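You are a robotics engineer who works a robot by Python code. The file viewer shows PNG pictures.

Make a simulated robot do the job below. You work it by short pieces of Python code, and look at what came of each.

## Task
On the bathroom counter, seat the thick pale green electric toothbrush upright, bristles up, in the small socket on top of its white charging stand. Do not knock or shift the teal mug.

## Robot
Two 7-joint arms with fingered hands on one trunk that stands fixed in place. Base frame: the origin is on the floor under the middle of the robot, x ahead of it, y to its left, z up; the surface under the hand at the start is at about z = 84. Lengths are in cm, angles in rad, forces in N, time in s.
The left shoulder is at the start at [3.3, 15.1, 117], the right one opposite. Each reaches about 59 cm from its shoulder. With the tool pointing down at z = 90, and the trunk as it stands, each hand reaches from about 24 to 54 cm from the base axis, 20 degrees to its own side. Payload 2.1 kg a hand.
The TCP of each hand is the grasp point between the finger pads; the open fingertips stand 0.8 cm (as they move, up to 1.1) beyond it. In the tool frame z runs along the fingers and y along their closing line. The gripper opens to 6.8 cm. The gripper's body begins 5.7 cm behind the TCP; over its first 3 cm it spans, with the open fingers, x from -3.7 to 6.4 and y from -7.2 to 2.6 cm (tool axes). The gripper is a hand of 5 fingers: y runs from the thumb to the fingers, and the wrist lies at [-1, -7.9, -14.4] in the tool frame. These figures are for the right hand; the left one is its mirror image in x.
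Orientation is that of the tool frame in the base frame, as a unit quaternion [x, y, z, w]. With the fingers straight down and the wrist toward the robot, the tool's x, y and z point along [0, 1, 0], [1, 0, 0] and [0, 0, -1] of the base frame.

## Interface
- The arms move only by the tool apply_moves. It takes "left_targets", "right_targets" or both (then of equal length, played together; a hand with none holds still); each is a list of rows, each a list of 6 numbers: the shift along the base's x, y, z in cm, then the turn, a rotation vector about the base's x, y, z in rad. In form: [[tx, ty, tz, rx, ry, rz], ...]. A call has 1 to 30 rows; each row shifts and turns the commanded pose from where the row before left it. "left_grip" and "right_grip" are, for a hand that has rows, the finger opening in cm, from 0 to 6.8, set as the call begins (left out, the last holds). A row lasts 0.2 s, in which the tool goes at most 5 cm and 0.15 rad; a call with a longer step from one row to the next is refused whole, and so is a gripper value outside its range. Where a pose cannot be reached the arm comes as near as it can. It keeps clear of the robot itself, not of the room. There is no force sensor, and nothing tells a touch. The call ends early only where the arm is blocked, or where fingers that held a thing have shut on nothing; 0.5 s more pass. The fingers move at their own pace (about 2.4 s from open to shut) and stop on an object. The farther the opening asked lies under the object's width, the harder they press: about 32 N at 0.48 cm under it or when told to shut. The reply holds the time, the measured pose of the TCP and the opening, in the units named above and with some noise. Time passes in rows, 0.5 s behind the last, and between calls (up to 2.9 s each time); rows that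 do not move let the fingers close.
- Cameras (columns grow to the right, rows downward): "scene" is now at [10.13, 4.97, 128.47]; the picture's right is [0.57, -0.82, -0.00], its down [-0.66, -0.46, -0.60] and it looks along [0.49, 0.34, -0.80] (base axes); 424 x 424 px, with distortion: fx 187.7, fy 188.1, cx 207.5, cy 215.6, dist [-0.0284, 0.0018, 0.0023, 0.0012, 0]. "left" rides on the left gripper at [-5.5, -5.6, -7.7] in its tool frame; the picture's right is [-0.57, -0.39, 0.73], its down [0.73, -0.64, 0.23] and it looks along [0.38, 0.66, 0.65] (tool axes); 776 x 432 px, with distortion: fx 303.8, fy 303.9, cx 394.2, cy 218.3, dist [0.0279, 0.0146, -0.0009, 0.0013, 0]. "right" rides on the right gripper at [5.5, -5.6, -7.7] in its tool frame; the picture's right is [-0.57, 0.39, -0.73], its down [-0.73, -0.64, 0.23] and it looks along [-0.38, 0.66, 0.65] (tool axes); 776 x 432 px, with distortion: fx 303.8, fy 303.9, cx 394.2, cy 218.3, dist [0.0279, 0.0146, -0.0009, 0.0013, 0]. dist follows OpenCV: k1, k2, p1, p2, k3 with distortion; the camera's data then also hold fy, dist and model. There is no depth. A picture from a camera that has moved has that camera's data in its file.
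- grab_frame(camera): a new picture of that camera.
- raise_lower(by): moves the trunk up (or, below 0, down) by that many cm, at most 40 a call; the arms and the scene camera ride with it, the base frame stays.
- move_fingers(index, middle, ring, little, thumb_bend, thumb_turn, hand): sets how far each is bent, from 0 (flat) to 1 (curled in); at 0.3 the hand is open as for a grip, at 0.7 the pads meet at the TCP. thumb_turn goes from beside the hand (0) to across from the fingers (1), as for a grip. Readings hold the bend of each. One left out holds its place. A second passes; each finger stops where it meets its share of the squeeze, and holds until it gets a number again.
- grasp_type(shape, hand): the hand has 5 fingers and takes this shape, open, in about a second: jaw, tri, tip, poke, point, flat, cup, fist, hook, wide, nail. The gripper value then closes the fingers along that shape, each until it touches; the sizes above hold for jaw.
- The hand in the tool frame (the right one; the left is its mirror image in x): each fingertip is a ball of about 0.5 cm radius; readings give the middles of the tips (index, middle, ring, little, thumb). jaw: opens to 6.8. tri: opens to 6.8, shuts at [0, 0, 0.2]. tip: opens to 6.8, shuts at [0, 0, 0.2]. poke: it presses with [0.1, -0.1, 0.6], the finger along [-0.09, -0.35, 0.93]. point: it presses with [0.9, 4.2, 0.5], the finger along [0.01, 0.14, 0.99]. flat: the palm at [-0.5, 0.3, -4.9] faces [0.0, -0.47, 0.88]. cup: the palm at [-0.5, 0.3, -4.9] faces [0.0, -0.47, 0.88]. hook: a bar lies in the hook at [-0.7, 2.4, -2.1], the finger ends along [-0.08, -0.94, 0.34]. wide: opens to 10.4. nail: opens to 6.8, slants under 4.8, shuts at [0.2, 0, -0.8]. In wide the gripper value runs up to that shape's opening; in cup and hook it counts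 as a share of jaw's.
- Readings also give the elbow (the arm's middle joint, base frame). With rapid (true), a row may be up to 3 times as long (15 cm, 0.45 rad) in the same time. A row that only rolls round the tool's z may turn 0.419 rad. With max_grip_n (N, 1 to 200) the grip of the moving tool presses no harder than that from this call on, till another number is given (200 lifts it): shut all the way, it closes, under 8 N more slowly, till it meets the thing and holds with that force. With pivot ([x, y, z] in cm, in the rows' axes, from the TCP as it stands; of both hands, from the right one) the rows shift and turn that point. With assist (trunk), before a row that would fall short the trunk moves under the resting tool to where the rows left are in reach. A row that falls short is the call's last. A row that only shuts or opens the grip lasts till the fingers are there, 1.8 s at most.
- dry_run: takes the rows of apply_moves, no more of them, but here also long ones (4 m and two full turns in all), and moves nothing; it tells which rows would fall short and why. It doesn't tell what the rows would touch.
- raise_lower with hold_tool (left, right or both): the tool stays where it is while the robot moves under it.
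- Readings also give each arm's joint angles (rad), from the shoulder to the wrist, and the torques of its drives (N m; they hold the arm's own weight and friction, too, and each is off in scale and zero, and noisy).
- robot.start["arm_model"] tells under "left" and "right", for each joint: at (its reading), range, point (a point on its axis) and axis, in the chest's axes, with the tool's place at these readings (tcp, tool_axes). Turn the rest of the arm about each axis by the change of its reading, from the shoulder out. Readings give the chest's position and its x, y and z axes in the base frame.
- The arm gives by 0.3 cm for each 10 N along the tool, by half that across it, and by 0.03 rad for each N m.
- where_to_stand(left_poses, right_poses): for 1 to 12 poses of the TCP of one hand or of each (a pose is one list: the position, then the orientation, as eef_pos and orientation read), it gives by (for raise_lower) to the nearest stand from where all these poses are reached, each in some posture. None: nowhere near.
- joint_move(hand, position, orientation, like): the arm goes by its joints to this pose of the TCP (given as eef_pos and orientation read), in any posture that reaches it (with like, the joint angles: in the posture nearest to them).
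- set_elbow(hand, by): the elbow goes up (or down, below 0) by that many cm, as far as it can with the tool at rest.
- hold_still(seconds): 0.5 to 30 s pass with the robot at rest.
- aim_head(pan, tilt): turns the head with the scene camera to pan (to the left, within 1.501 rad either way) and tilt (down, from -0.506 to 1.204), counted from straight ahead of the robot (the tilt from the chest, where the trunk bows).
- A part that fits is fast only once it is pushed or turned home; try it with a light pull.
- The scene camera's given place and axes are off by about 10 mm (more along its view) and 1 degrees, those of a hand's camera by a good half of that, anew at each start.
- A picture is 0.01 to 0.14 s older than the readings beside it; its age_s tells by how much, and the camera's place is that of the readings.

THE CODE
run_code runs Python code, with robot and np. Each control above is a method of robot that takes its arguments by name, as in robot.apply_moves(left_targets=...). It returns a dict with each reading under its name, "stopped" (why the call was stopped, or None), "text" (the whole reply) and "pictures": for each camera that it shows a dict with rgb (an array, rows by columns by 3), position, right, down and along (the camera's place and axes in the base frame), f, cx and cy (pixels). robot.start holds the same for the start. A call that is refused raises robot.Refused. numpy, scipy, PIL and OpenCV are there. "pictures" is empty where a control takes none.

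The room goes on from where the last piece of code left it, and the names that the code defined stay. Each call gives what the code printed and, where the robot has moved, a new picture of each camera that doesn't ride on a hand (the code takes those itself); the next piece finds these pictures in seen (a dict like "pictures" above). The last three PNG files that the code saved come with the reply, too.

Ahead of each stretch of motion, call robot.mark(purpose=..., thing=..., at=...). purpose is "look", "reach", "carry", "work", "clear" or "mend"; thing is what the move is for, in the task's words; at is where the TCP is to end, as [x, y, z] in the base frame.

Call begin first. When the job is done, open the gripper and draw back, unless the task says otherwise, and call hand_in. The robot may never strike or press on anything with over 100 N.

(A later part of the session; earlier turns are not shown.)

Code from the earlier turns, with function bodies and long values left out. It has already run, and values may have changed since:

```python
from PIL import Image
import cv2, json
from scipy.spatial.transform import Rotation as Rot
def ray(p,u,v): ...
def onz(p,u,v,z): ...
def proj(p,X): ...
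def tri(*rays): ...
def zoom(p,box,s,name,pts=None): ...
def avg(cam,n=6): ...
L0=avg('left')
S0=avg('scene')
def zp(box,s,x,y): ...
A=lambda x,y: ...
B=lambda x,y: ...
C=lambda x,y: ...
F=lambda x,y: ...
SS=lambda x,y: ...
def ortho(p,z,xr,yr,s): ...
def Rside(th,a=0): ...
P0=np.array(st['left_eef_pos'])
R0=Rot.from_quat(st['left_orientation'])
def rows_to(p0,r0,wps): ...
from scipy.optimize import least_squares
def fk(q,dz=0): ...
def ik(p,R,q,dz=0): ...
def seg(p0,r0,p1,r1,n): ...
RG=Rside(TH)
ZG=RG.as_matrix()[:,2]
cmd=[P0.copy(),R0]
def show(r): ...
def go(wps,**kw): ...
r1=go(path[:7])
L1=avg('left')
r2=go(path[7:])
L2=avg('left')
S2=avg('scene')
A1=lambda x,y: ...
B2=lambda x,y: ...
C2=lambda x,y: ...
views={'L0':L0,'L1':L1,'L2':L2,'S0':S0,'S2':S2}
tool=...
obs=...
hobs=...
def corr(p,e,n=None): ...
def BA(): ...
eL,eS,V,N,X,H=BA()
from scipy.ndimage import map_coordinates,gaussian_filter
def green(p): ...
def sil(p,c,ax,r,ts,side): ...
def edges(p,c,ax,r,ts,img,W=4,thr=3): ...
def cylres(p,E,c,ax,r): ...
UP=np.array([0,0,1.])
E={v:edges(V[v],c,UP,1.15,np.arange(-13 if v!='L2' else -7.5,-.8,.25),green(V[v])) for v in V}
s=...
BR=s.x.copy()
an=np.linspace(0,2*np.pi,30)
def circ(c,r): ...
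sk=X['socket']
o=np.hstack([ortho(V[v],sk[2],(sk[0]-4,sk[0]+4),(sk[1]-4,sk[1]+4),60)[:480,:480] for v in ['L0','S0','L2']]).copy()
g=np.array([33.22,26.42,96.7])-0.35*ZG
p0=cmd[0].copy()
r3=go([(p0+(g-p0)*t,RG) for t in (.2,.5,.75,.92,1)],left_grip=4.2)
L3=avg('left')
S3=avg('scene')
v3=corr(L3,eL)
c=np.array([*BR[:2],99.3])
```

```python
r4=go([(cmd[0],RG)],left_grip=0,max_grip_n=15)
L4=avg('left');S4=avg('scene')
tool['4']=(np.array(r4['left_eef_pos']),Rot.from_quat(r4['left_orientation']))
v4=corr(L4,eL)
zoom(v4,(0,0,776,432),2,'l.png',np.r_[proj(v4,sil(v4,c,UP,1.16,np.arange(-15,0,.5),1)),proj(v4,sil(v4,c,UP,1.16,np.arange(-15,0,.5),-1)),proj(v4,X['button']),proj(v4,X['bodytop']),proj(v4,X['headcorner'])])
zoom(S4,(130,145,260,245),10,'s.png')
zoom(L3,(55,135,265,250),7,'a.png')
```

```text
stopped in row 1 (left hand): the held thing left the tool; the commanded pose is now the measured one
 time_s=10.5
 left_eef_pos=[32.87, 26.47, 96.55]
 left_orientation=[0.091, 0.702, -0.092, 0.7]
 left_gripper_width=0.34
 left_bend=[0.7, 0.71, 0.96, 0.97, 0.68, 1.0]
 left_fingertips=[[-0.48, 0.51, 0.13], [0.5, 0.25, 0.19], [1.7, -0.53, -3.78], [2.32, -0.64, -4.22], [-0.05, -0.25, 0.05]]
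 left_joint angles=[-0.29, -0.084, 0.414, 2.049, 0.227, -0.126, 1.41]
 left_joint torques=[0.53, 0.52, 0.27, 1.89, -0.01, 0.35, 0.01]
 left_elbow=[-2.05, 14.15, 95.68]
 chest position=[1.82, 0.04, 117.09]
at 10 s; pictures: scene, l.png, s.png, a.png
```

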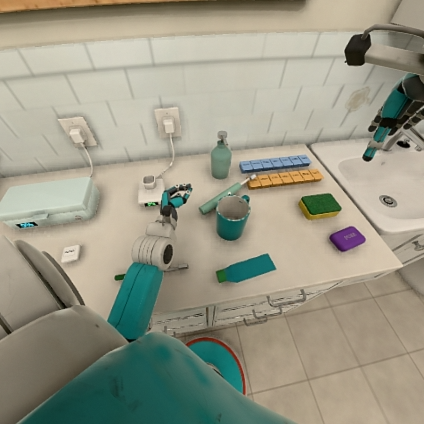

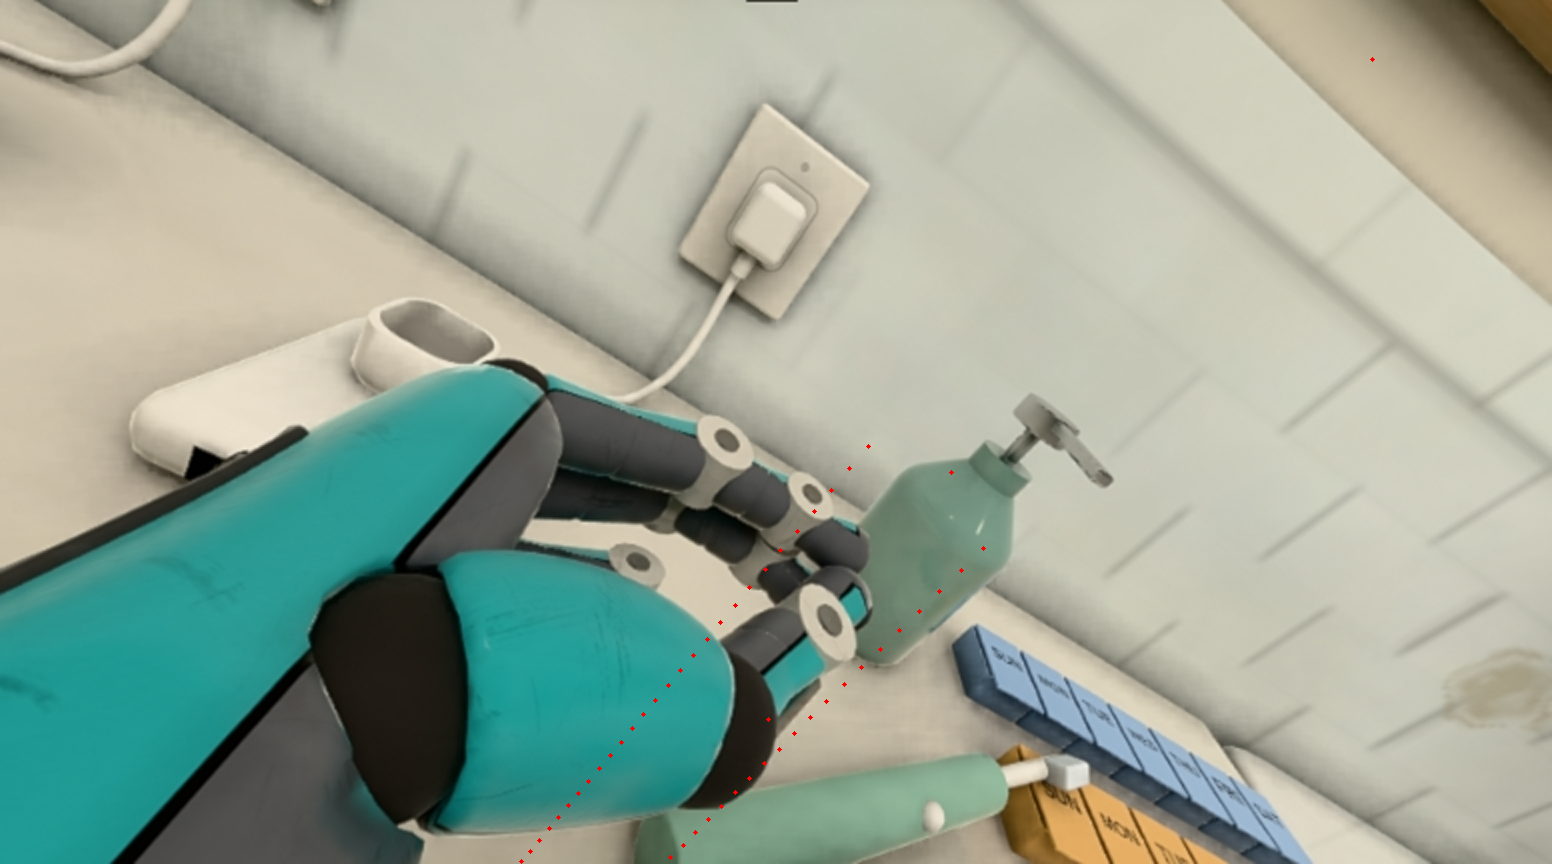

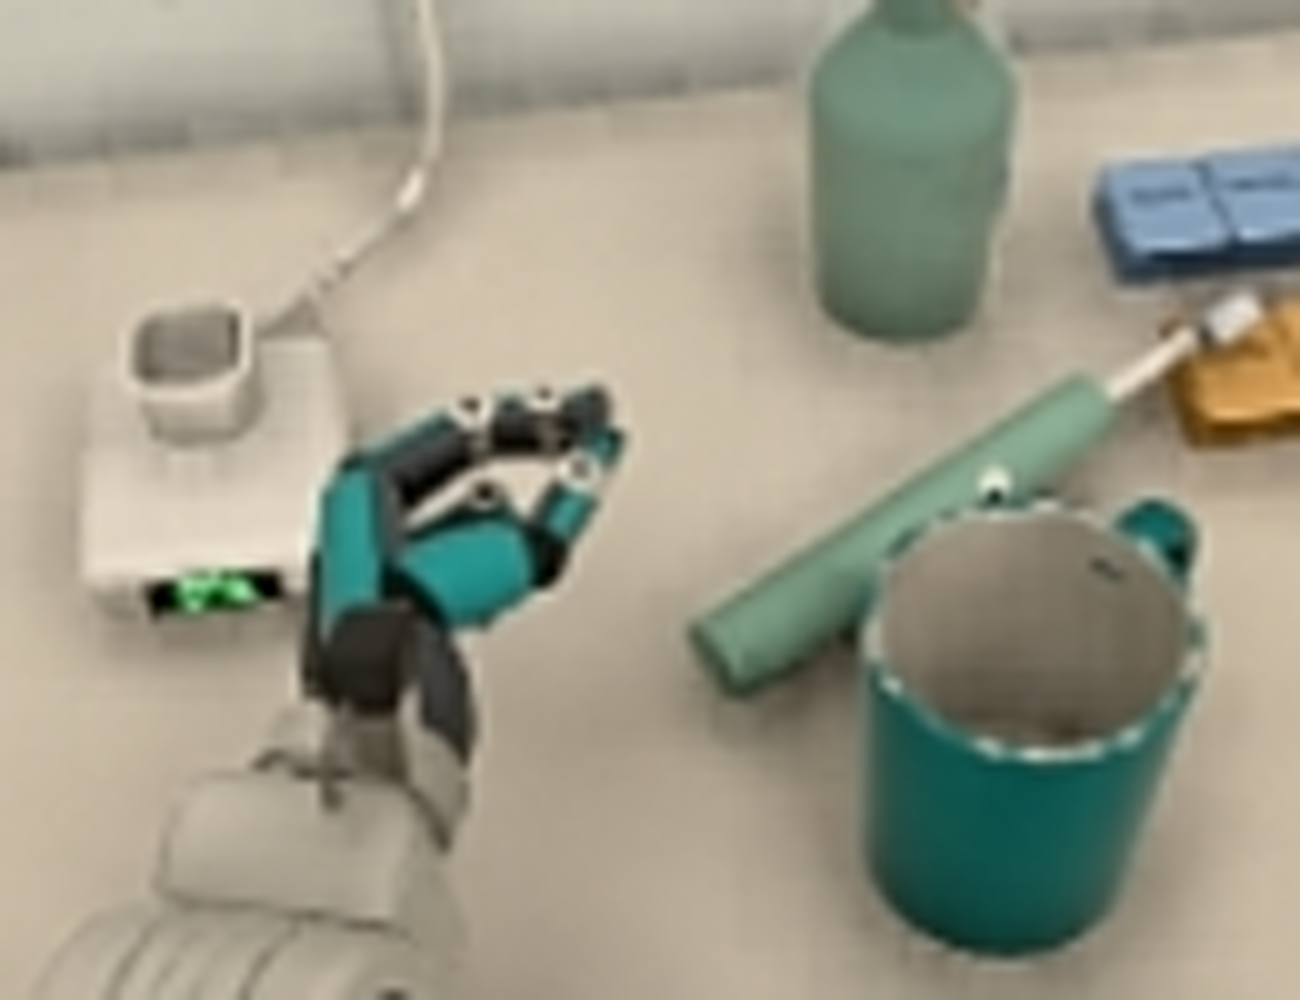

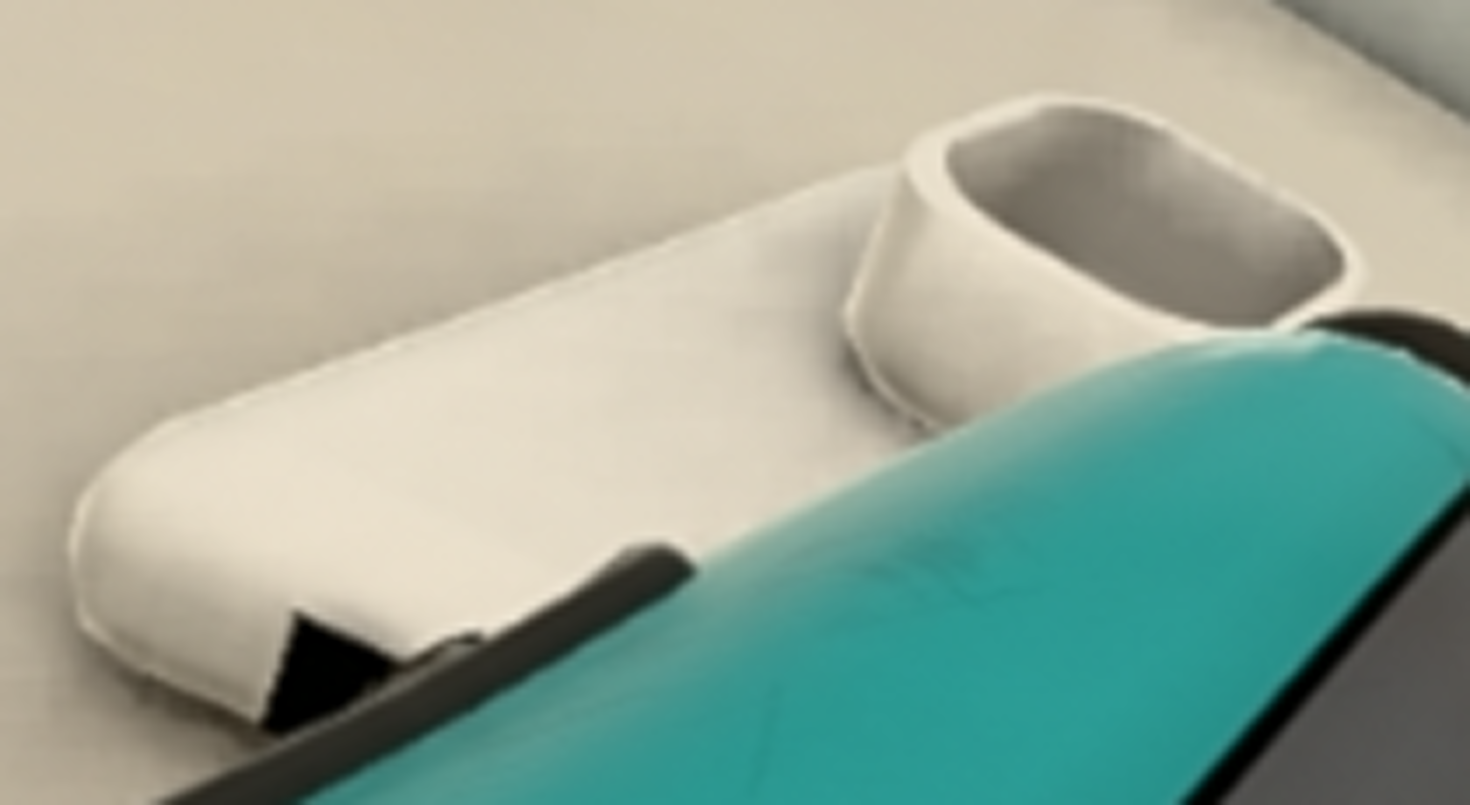

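```python
L5=avg('left');S5=avg('scene');Rr5=avg('right')
zoom(L5,(0,0,776,432),2,'l.png')
zoom(Rr5,(0,0,776,432),2,'r.png')
a=cv2.resize(S3['rgb'][145:245,170:330],None,fx=7,fy=7,interpolation=cv2.INTER_CUBIC);b=cv2.resize(S5['rgb'][145:245,170:330],None,fx=7,fy=7,interpolation=cv2.INTER_CUBIC)
Image.fromarray(np.vstack([a,b])).save('s.png')
print(L5['position'],L4['position'],L3['position'],S5['position'],S3['position'])
```

```text
[ 23.96  23.04 102.03] [ 23.96  23.04 102.03] [ 23.96  23.04 102.03] [ 10.09   4.81 128.5 ] [ 10.09   4.81 128.5 ]
at 10 s; pictures: l.png, r.png, s.png
```

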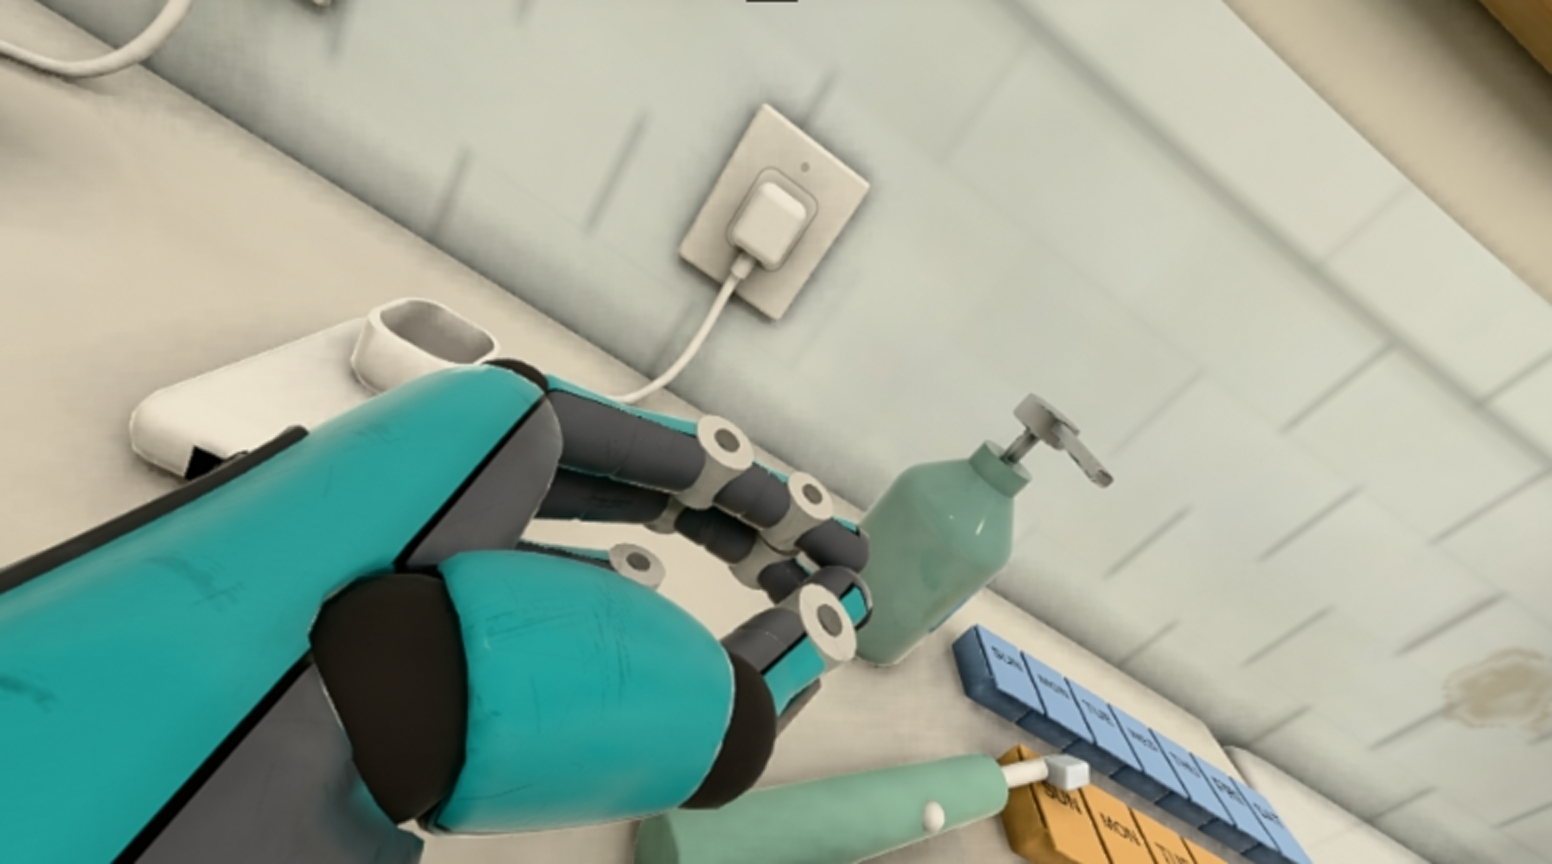

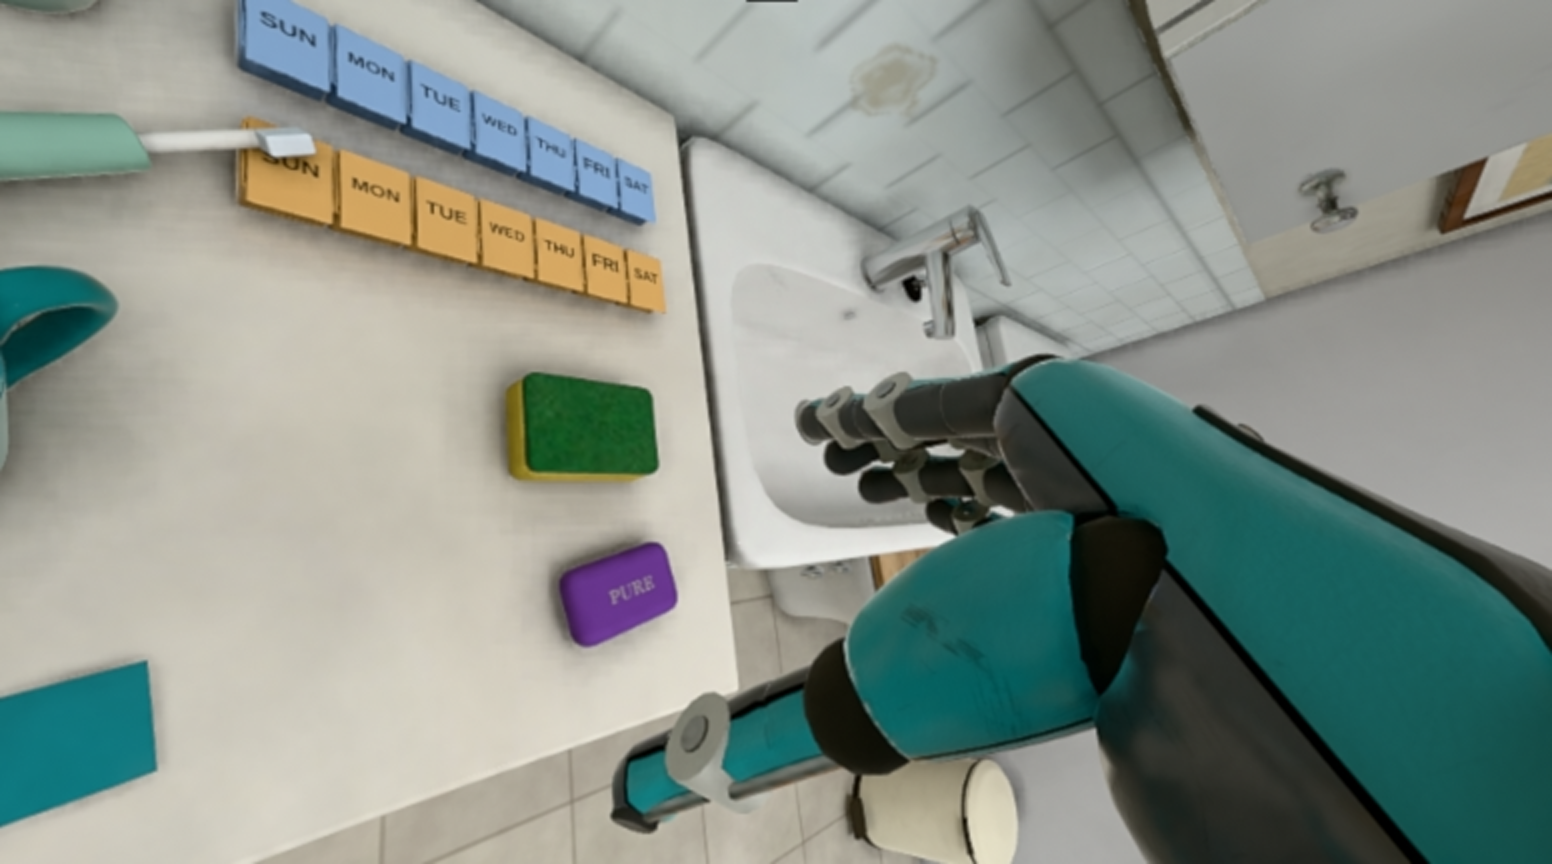

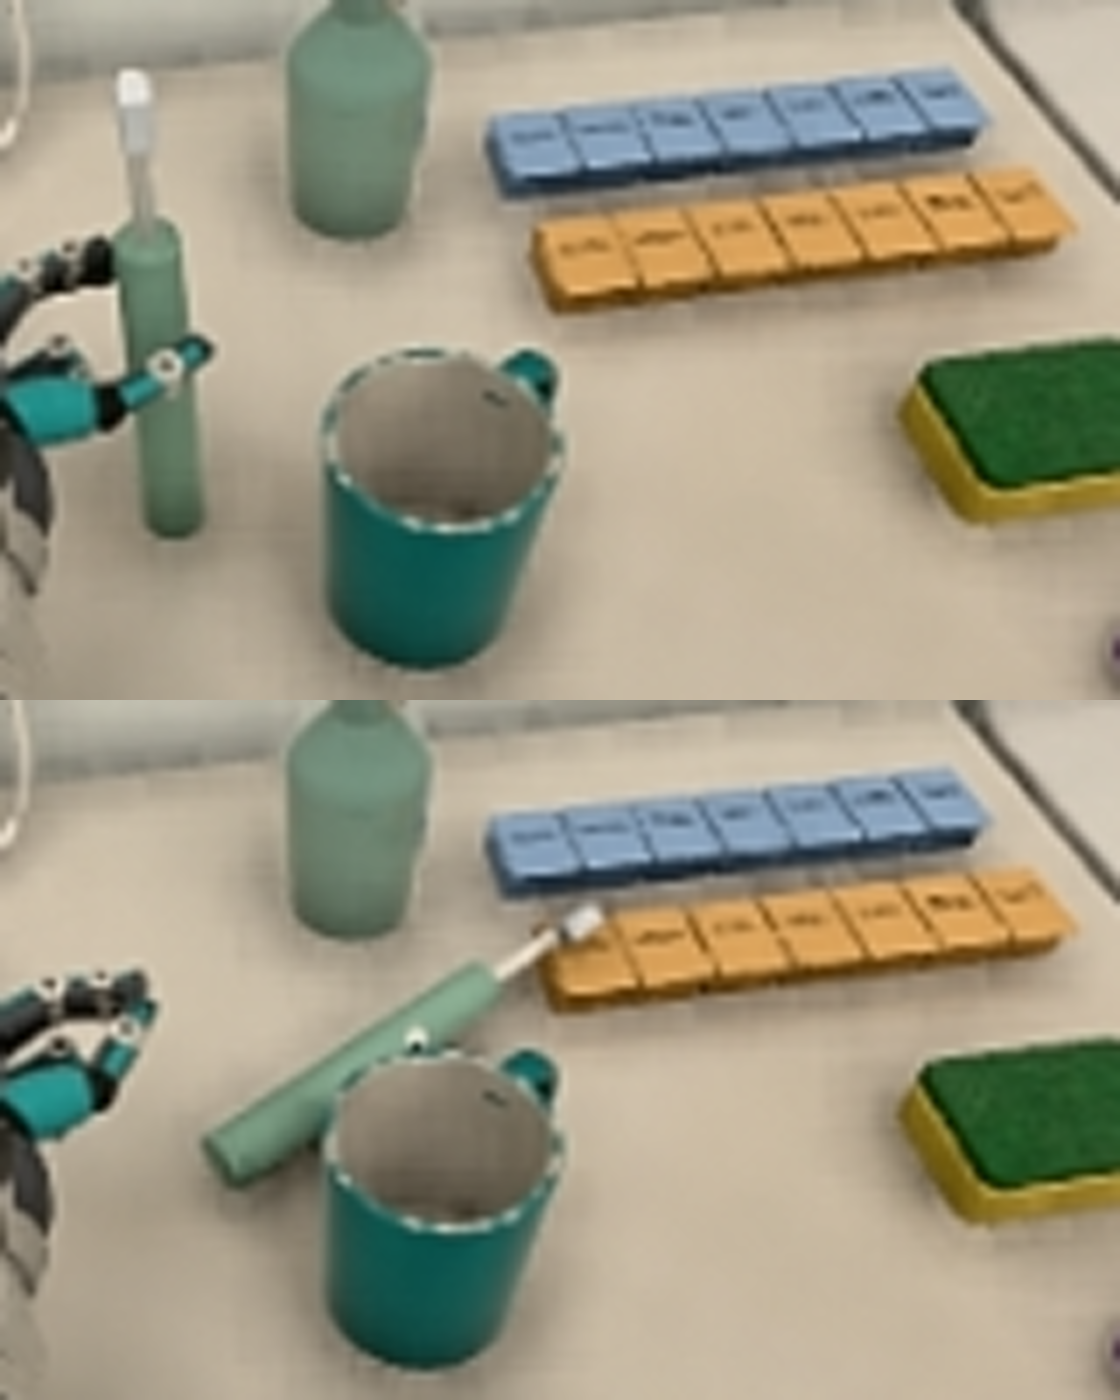

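```python
zoom(L3,(320,20,730,432),3.5,'a.png')
zoom(L5,(300,180,680,432),4,'b.png')
zoom(S5,(190,125,270,245),11,'c.png')
```

```text
at 10 s; pictures: a.png, b.png, c.png
```

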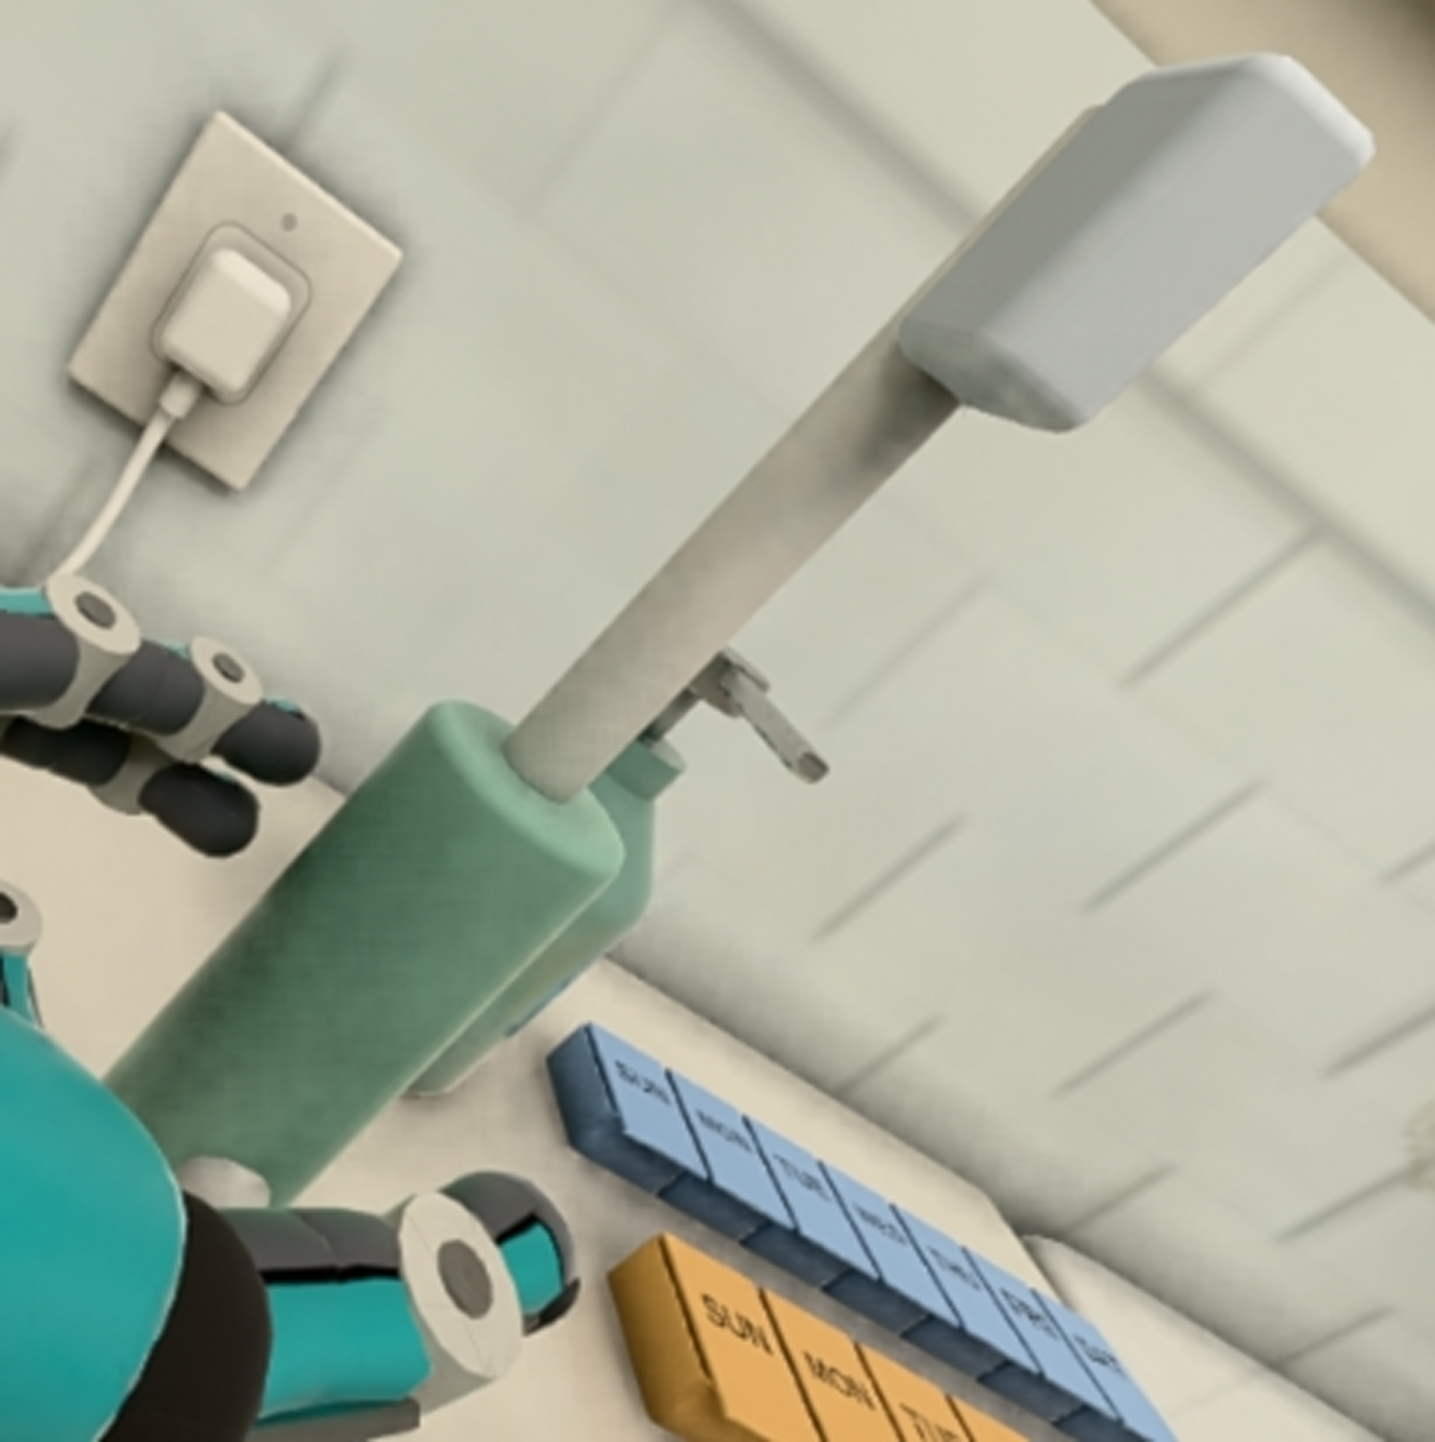

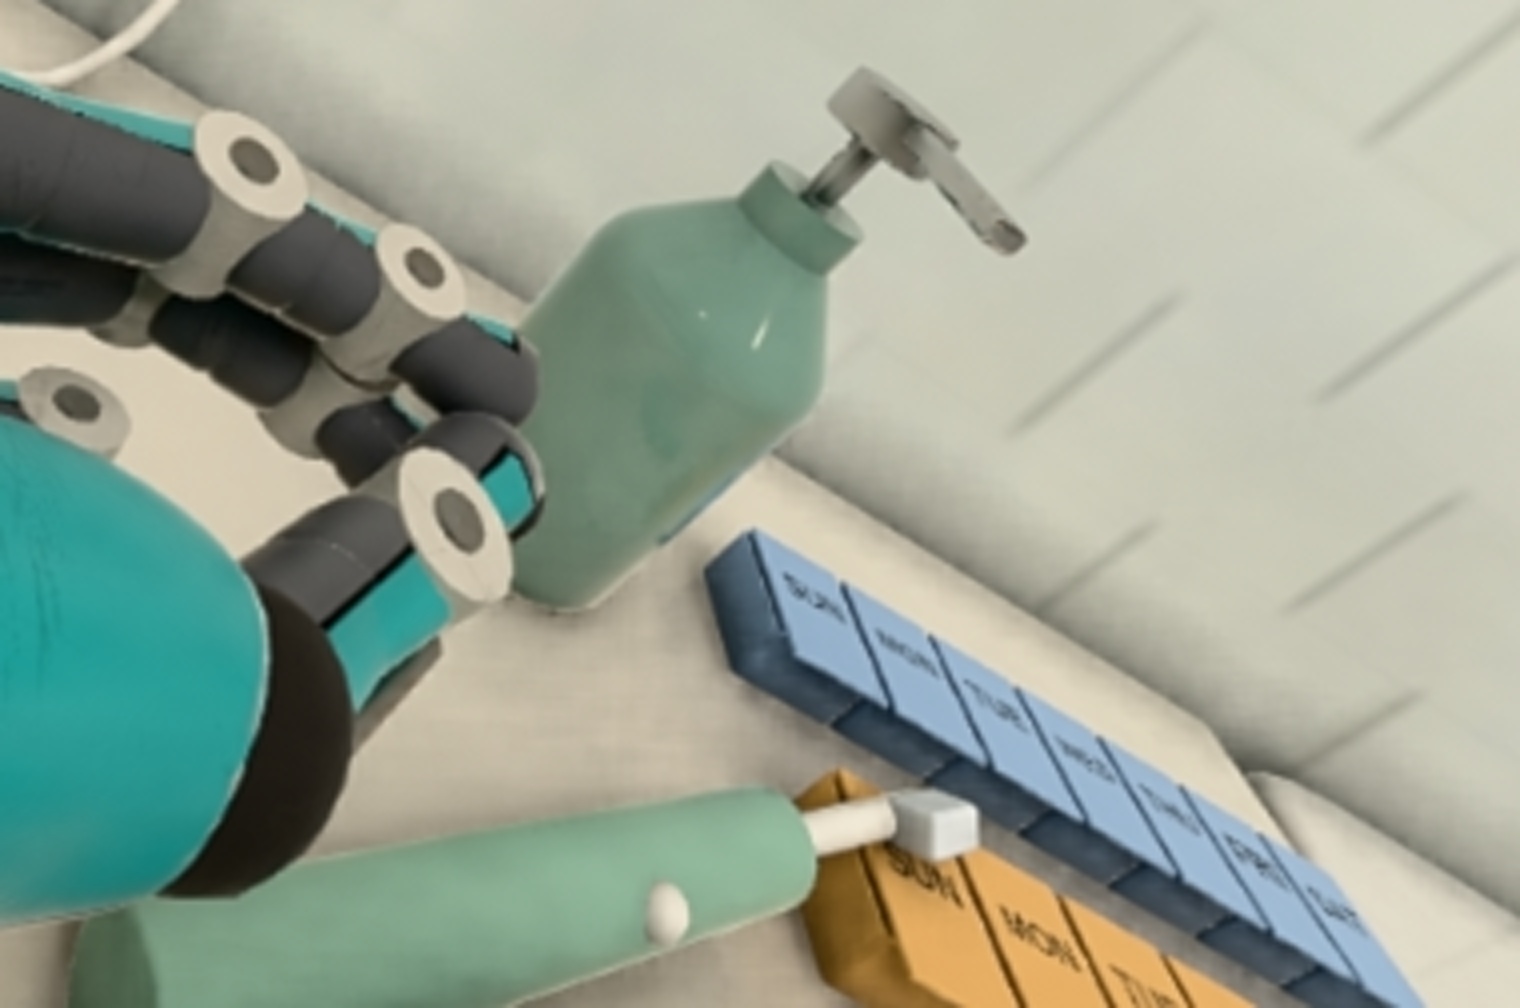

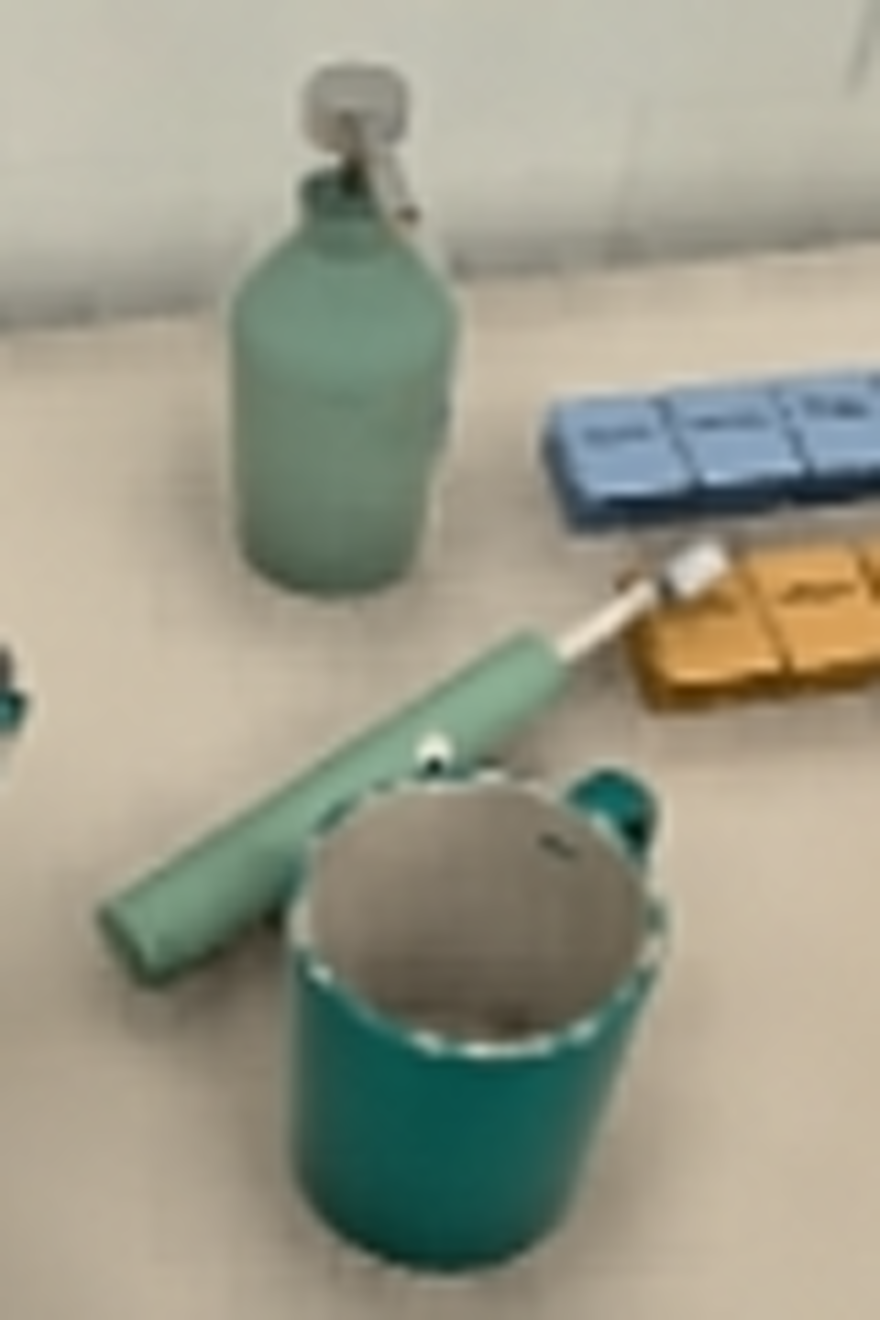

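```python
A3=lambda x,y: zp((320,20),3.5,x,y); B5=lambda x,y: zp((300,180),4,x,y); C5=lambda x,y: zp((190,125),11,x,y); D3=lambda x,y: zp((55,135),7,x,y)
views['L3']=L3;views['S3']=S3
add={'socket':{'L3':D3(1145,217)},'bodytop':{'L3':A3(546,767),'S3':C(611,340)},'headcorner':{'L3':A3(1272,70)},'pumpneck':{'L3':B5(815,198)},
'screw':{'L3':A3(289,222)},'plTL':{'L3':A3(219,110)},'plTR':{'L3':A3(403,254)},'plBR':{'L3':A3(238,492)},'pl2BR':{'L3':F(325,9)},'orange':{'L3':A3(664,1233)},'led':{'S3':C(317,573)}}
for k,v in add.items(): obs[k].update(v)
obs['dispTL']={'L0':A(840,730),'L3':D3(298,610)}
obs['nozzle']={'L2':B2(864,721),'L3':B5(1008,238),'S3':C5(408,214),'L0':F(792,185)}
obs['b_btn']={'L3':B5(668,913),'S3':C5(435,750)}
obs['b_head']={'L3':B5(937,826),'S3':C5(694,569)}
obs['b_bot']={'L3':B5(118,1000),'S3':C5(127,944)}
hobs['idx3']=({'L3':A3(281,745)},np.array(r3['left_fingertips'][0]))
hobs['mid3']=({'L3':A3(220,818)},np.array(r3['left_fingertips'][1]))
hobs['th3']=({'L3':A3(505,1245),'S3':C(683,498)},np.array(r3['left_fingertips'][4]))
hobs['thcap3']=({'L3':A3(465,1278),'S3':C(637,521)},None)
hobs['dip3']=({'L3':A3(227,666),'S3':C(501,355)},None)
hobs['pip3']=({'L3':A3(94,609),'S3':C(440,381)},None)
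hobs['thcap5']=({'L3':B5(459,521),'S3':C(579,469)},None)
hobs['dip5']=({'L3':B5(426,267),'S3':C(543,397)},None)
hobs['pip5']=({'L3':B5(253,160),'S3':C(471,407)},None)
eL,eS,V,N,X,H=BA()
print(N.round(3))
for k,v in {**X,**H}.items(): print(k,v.round(2))
print('axis in tool',tool['3'][1].inv().apply(X['bodytop']-tool['3'][0]))
# mug rim
rim=[(V['L0'],F(*a)) for a in [(1103,170),(1135,222),(1205,222),(1300,172),(1360,105),(1372,45),(1310,10),(1200,45)]]+[(V['L1'],F(*a)) for a in [(1210,555),(1255,628),(1400,688),(1520,703),(1245,510),(1460,527)]]+[(V['S3'],C5(*a)) for a in [(300,920),(480,1048),(655,935),(485,777)]]
s=least_squares(lambda x:[np.linalg.norm(onz(p,*uv,x[2])[:2]-x[:2])-x[3] for p,uv in rim],[36,16,93,4]);print('mug',s.x,s.fun.round(2));MUG=s.x
print('handle',tri(ray(V['L0'],*F(1112,100)),ray(V['S3'],*C5(620,795)),ray(V['L1'],*F(1298,495))))
print('bodytop now',[onz(V['S3'],*C5(555,655),z).round(2) for z in (86.5,87)])
```

```text
big button L0 [-0.1   0.71]
  big bodytop L1 [ 0.34 -0.89]
  big headcorner L0 [-0.86 -0.35]
  big headcorner L1 [-0.15  0.75]
  big headcorner L2 [0.05 1.07]
  big pump L1 [0.04 0.71]
  big pumpneck L0 [-0.52  0.56]
  big pl2BR S2 [ 0.97 -0.61]
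  big pl2TR S2 [ 0.79 -0.25]
  big nozzle L2 [-0.56 -0.48]
  big nozzle L0 [ 0.65 -0.99]
hand [-0.3633 -0.2654  0.8124  0.0045  0.004   0.0048] scene [-0.4638  0.2956  1.3868 -0.0046 -0.0074 -0.0003] cost 39.608055154503504
[[-0.04   0.009 -0.041  0.001 -0.     0.001]
 [ 0.082  0.012  0.051 -0.002 -0.    -0.001]
 [-0.01   0.006  0.01   0.001 -0.001 -0.   ]
 [ 0.001  0.001 -0.    -0.     0.    -0.   ]
 [ 0.001  0.001  0.006  0.    -0.    -0.   ]
 [-0.    -0.039 -0.009  0.     0.002  0.001]
 [-0.003 -0.001 -0.004 -0.    -0.     0.   ]]
socket [34.08 43.98 89.25]
led [31.63 37.26 85.84]
disp [29.62 39.53 85.48]
dispTR [30.94 38.   86.31]
button [32.55 25.66 94.18]
bodytop [33.39 26.47 99.18]
headcorner [ 32.41  25.94 105.11]
pump [52.98 30.89 99.06]
pumpneck [53.27 30.96 96.13]
orange [54.11 21.83 86.7 ]
muginner [39.34 16.36 92.37]
screw [ 51.01  49.58 100.64]
plTL [ 48.78  52.32 101.96]
plTR [ 53.75  47.26 101.95]
plBR [54.03 47.55 92.41]
pl2BR [34.57 67.44 92.46]
screw2 [ 31.5   69.34 100.68]
pl2TR [ 34.27  66.72 102.  ]
blueend [74.54  6.72 86.29]
orangeend [68.62  1.22 86.42]
dispTL [28.19 40.77 86.33]
nozzle [49.65 27.05 98.71]
b_btn [44.82 22.36 87.15]
b_head [54.87 19.84 87.35]
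b_bot [35.93 26.05 85.48]
idx [-0.58  3.81  0.25]
mid [0.61 3.87 0.33]
thumb [ 0.12 -3.97  0.07]
thumbcap [-0.76 -3.65 -1.5 ]
pipcap [-1.3   2.72 -2.6 ]
dipcap [-1.24  3.18 -1.08]
ringcap [ 1.27  1.46 -2.48]
idx3 [-0.61  2.56  0.27]
mid3 [0.59 2.63 0.29]
th3 [ 0.01 -2.64  0.21]
thcap3 [-0.67 -3.06 -1.37]
dip3 [-1.25  2.67 -0.95]
pip3 [-1.31  2.82 -2.55]
thcap5 [-0.77 -1.17 -1.47]
dip5 [-1.26  0.84 -0.98]
pip5 [-1.31  1.57 -2.41]
axis in tool [-2.6430387   0.12728713  0.4993689 ]
mug [35.93088965 16.63351179 93.64484039  3.72825065] [-0.03  0.03 -0.05 -0.13 -0.02  0.08  0.04 -0.07  0.02  0.14 -0.03  0.04  0.08  0.06  0.01 -0.04 -0.01 -0.1 ]
handle (array([42.13971843, 16.21673577, 91.78664435]), [0.06444785478635928, 0.08791934404201852, 0.07099352270326208])
bodytop now [array([50.41, 21.75, 86.5 ]), array([49.92, 21.55, 87.  ])]
at 10 s; pictures: none, as the robot has not moved
```

```python
bb=X['b_bot'].copy();bu=np.array([50.2,21.67,86.7])-bb;bu/=np.linalg.norm(bu);print(bu)
def grasp(s,roll,depth=-.45,rev=False,tilt=0):
    x=bu if rev else -bu
    z=-UP-x*(x@-UP);z/=np.linalg.norm(z);y=np.cross(z,x)
    R=Rot.from_matrix(np.stack([x,y,z],1))*Rot.from_rotvec([np.radians(roll),0,0])*Rot.from_rotvec([0,np.radians(tilt),0])
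    return bb+s*bu-R.apply([0,0,depth]),R
# rough hand model (tool frame)
wr=np.array([1,-7.9,-14.4]);ha=np.array([0,.602,.798]);hb=np.array([0,.798,-.602])
def sph(c,r,n=150):
    i=np.arange(n)+.5;ph=np.arccos(1-2*i/n);t=np.pi*(1+5**.5)*i
    return np.array(c)+r*np.stack([np.cos(t)*np.sin(ph),np.sin(t)*np.sin(ph),np.cos(ph)],1)
HM={'drum':np.concatenate([wr+ha*t+r*(np.outer(np.cos(an),[1,0,0])+np.outer(np.sin(an),hb)) for t,r in [(4,3.3),(5.5,3.3),(7,3.3),(8.5,3.3),(9.5,2.8),(11,2.8)]]),
'wrist':sph(wr,5),'cam':np.r_[sph([-5.5,-5.6,-7.7],2),sph([-3.5,-5.5,-8.5],1.5)],'thumb':np.r_[sph([0,-2.3,-4],1),sph([0,-1.5,-5.5],1.7),sph([0,-3.1,-1.4],.9)]}
def clear(p,R):
    o={}
    for k,P in HM.items():
        Q=p+R.apply(P);d=np.maximum(np.linalg.norm(Q[:,:2]-MUG[:2],axis=1)-4.0,0);h=np.maximum(Q[:,2]-93.9,0)
        dh=np.linalg.norm(Q-np.clip(Q,[39,15.5,84],[42.9,17,92.9]),axis=1)
        dn=np.min([np.linalg.norm(Q-(X['nozzle']*(1-t)+X['pump']*t),axis=1)-.4-t for t in (0,.5,1)],0)
        o[k]=(round(float(min(np.hypot(d,h).min(),dh.min())),1),round(float(dn.min()),1))
    return o
for s_,roll,rev in [(7.7,10,0),(7.7,15,0),(7.7,20,0),(12,10,0),(12,15,0),(7.5,0,1),(7.5,15,1)]:
    p,R=grasp(s_,roll,rev=rev);w=p+R.apply(wr)
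    print(s_,roll,rev,p.round(2),'wrist',w.round(1),np.linalg.norm(w-[3.3,15.1,117]).round(1),'tip z',(p+R.apply([[.6,2.2,.3],[0,-2.2,.2]]))[:,2].round(2)-.5,clear(p,R))
    print('   ',robot.where_to_stand(left_poses=[list(p)+list(R.as_quat())])['text'])
```

```text
[ 0.95281434 -0.29243474  0.08140488]
7.7 10 0 [43.28 23.71 85.67] wrist [ 39.6  19.3 101.1] 39.8 tip z [84.44 85.35] {'drum': (0.6, 7.0), 'wrist': (2.3, 7.6), 'cam': (2.2, 7.7), 'thumb': (2.9, 8.7)}
    by: -20.0
7.7 15 0 [43.26 23.68 85.67] wrist [ 39.9  20.6 101.5] 40.2 tip z [84.27 85.55] {'drum': (1.2, 6.4), 'wrist': (2.8, 6.6), 'cam': (2.9, 6.9), 'thumb': (3.0, 8.5)}
    by: -20.0
7.7 20 0 [43.25 23.64 85.69] wrist [ 40.3  21.9 101.8] 40.6 tip z [84.11 85.75] {'drum': (1.9, 5.8), 'wrist': (3.4, 5.7), 'cam': (3.5, 6.1), 'thumb': (3.1, 8.3)}
    by: -20.0
12 10 0 [47.37 22.46 86.02] wrist [ 43.7  18.1 101.4] 43.4 tip z [84.79 85.7 ] {'drum': (1.8, 4.7), 'wrist': (3.5, 5.8), 'cam': (5.1, 7.8), 'thumb': (3.6, 7.0)}
    by: -20.0
12 15 0 [47.36 22.42 86.02] wrist [ 44.   19.4 101.8] 43.7 tip z [84.62 85.9 ] {'drum': (2.6, 4.0), 'wrist': (4.2, 4.7), 'cam': (5.5, 7.0), 'thumb': (3.7, 6.7)}
    by: -20.0
7.5 0 1 [43.11 23.85 85.64] wrist [ 45.3  31.5 100.1] 48.1 tip z [84.89 84.94] {'drum': (5.2, 1.9), 'wrist': (9.9, 0.9), 'cam': (8.7, 8.8), 'thumb': (5.7, 8.0)}
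    by: None
7.5 15 1 [43.14 23.96 85.66] wrist [ 44.   27.8 101.6] 45.3 tip z [84.35 85.53] {'drum': (3.7, 2.4), 'wrist': (7.5, 1.3), 'cam': (6.6, 8.5), 'thumb': (4.4, 8.4)}
    by: None
at 10 s; pictures: scene
```

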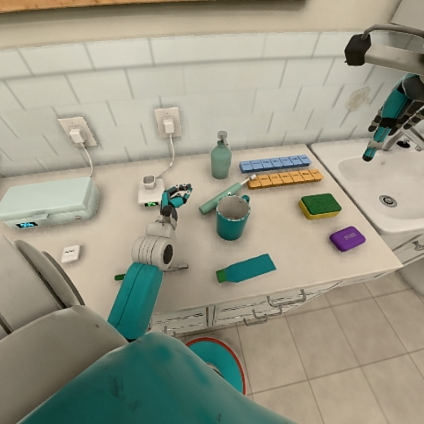

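```python
q4=np.array(r4['left_joint angles']);cmd[0]=np.array(r4['left_eef_pos']);cmd[1]=Rot.from_quat(r4['left_orientation'])
for a in (0.035,.2,.4,.6,.8,1.0):
    q=q4.copy();q[3]=a;pts=fk(q)[2];print(a,np.linalg.norm(pts[5]-pts[1]).round(2))
for s_,roll in [(7.7,17),(12,17)]:
    p,R=grasp(s_,roll);up=p-R.apply([0,0,6])
    print(s_,robot.dry_run(left_targets=rows_to(cmd[0],cmd[1],[(up+[-2,1,4],R),(up,R),(p,R)]))['text'])
    for dz in (0,-5,-10):
        q=q4.copy()
        for pp,rr in seg(cmd[0],cmd[1],up,R,8)+[(p,R)]:
            q,e=ik(pp,rr,q,dz)
        print('  ',dz,q.round(2),round(e,2),fk(q,dz)[2][3].round(1))
```

```text
0.035 42.09
0.2 42.3
0.4 42.18
0.6 41.63
0.8 40.67
1.0 39.3
7.7 every row is in reach
left fingertips at the last pose, as now bent (base frame): [[43.9, 24.0, 85.4], [42.8, 24.1, 85.3], [41.6, 24.9, 89.3], [40.9, 25.1, 89.6], [43.3, 23.4, 85.8]]
   0 [ 0.82  0.17 -0.01  0.85 -0.16 -1.41  1.2 ] 0.0 [ 20.   18.7 103.1]
   -5 [ 0.84  0.22 -0.07  1.07 -0.09 -1.64  1.19] 0.0 [20.  19.6 98.5]
   -10 [ 0.92  0.28 -0.14  1.18 -0.   -1.83  1.19] 0.0 [20.8 20.7 95.1]
12 left hand would fall short: row 3 (row 3: the arm is stretched; short by 5.0 cm and 0.0 rad; the last pose is in reach with the trunk moved by -5.0 cm; with assist the robot looks for a place from which the rows are in reach)
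left fingertips at the last pose, as now bent (base frame): [[48.0, 22.7, 85.7], [46.9, 22.9, 85.7], [45.6, 23.7, 89.6], [45.0, 23.9, 90.0], [47.4, 22.2, 86.1]]
   0 [ 1.15  0.11 -0.01  0.24 -0.26 -1.11  1.29] 1.26 [ 23.7  17.5 109.3]
   -5 [ 1.25  0.13 -0.07  0.3  -0.19 -1.28  1.24] 0.08 [ 24.3  17.6 106.2]
   -10 [ 1.2   0.16 -0.13  0.63 -0.1  -1.57  1.2 ] 0.0 [ 24.   18.3 100.3]
at 10 s; pictures: scene
```

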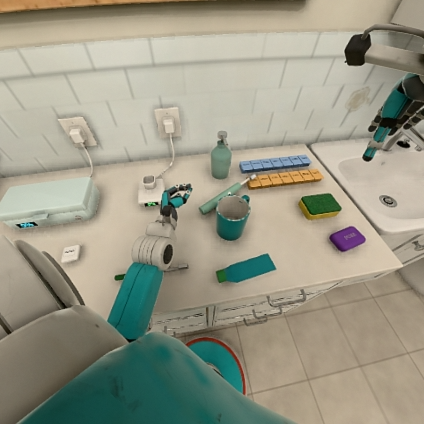

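```python
pg,Rg=grasp(7.6,17);hov=pg-Rg.apply([0,0,4.5])
def bez(P,t):
    P=[np.array(p,float) for p in P]
    while len(P)>1: P=[a*(1-t)+b*t for a,b in zip(P,P[1:])]
    return P[0]
rv=(Rg*cmd[1].inv()).as_rotvec();n=13
fr=np.cumsum([.5]+[1]*10+[.7,.3]);fr/=fr[-1]
wps=[(bez([cmd[0],[41,26,98],hov],(k+1)/n),Rot.from_rotvec(rv*fr[k])*cmd[1]) for k in range(n)]
for p,R in wps: print(p.round(1),clear(p,R))
d=robot.dry_run(left_targets=rows_to(cmd[0],cmd[1],wps))['text'];print(d)
if d.startswith('every') and min(min(min(v) for v in clear(p,R).values()) for p,R in wps)>3:
    robot.mark(purpose='mend',thing='thick pale green electric toothbrush',at=[float(v) for v in pg])
    r6=go(wps,left_grip=3.6)
    L6=avg('left');S6=avg('scene')
    tool['6']=(np.array(r6['left_eef_pos']),Rot.from_quat(r6['left_orientation']))
    v=corr(L6,eL);ts=np.arange(0,15.1,1)
    zoom(v,(0,0,776,432),2,'l.png',np.r_[proj(v,sil(v,bb,bu,1.16,ts,1)),proj(v,sil(v,bb,bu,1.16,ts,-1)),proj(v,X['b_btn']),proj(v,X['b_head']),proj(v,X['orange']),proj(v,X['nozzle'])])
    v=corr(S6,eS)
    zoom(v,(130,110,300,300),6,'s.png',proj(v,tool['6'][0]+tool['6'][1].apply(np.r_[HM['drum'][::2],HM['cam'][::5],HM['wrist'][::3]])))
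    zoom(v,(130,110,300,300),6,'s2.png')
    print(hov)
```

```text
[34.1 26.4 96.7] {'drum': (6.3, 20.2), 'wrist': (10.2, 26.6), 'cam': (9.9, 22.4), 'thumb': (4.2, 16.8)}
[35.2 26.3 96.8] {'drum': (5.9, 18.9), 'wrist': (9.7, 25.3), 'cam': (9.7, 20.7), 'thumb': (4.0, 15.7)}
[36.3 26.2 96.7] {'drum': (5.7, 17.6), 'wrist': (9.4, 24.0), 'cam': (9.6, 19.1), 'thumb': (3.9, 14.7)}
[37.3 26.1 96.5] {'drum': (5.5, 16.3), 'wrist': (9.2, 22.6), 'cam': (9.6, 17.4), 'thumb': (3.7, 13.7)}
[38.2 26.  96.3] {'drum': (5.4, 14.9), 'wrist': (9.1, 21.1), 'cam': (9.7, 15.7), 'thumb': (3.6, 12.7)}
[39.1 25.9 95.9] {'drum': (5.3, 13.4), 'wrist': (9.2, 19.6), 'cam': (9.7, 14.0), 'thumb': (3.5, 11.8)}
[39.9 25.8 95.4] {'drum': (5.3, 12.0), 'wrist': (9.2, 18.0), 'cam': (9.6, 12.3), 'thumb': (3.4, 11.0)}
[40.6 25.7 94.7] {'drum': (5.2, 10.5), 'wrist': (9.3, 16.2), 'cam': (9.5, 10.6), 'thumb': (3.3, 10.1)}
[41.3 25.6 94. ] {'drum': (5.1, 9.0), 'wrist': (9.3, 14.4), 'cam': (9.0, 8.9), 'thumb': (3.2, 8.9)}
[41.9 25.5 93.2] {'drum': (4.9, 7.6), 'wrist': (9.2, 12.5), 'cam': (8.6, 7.3), 'thumb': (3.2, 7.6)}
[42.4 25.3 92.2] {'drum': (4.8, 6.2), 'wrist': (9.0, 10.5), 'cam': (8.2, 5.9), 'thumb': (3.4, 6.5)}
[42.8 25.2 91.1] {'drum': (4.6, 5.4), 'wrist': (8.4, 8.8), 'cam': (7.3, 5.0), 'thumb': (3.7, 5.7)}
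[43.2 25.1 90. ] {'drum': (4.2, 4.8), 'wrist': (7.4, 7.5), 'cam': (6.5, 4.6), 'thumb': (3.9, 5.6)}
every row is in reach
left fingertips at the last pose, as now bent (base frame): [[43.9, 25.3, 89.7], [42.8, 25.5, 89.6], [41.6, 26.3, 93.6], [40.9, 26.5, 93.9], [43.3, 24.8, 90.0]]
None
 time_s=14.2
 left_eef_pos=[43.36, 25.15, 89.85]
 left_orientation=[0.152, 0.976, -0.152, 0.018]
 left_gripper_width=3.53
 left_bend=[0.49, 0.49, 0.95, 0.96, 0.5, 1.0]
 left_fingertips=[[-0.65, 2.16, 0.27], [0.59, 2.23, 0.36], [1.71, -0.54, -3.67], [2.44, -0.53, -4.12], [-0.07, -2.32, 0.18]]
 left_joint angles=[0.813, 0.305, -0.15, 1.086, 0.026, -1.623, 1.225]
 left_joint torques=[5.5, 0.73, 0.56, 1.83, -0.12, 0.06, 0.03]
 left_elbow=[19.5, 21.15, 103.19]
 chest position=[1.94, 0.06, 117.09]
[43.21442055 25.05261239 89.95942672]
at 14 s; pictures: scene, l.png, s.png, s2.png
```

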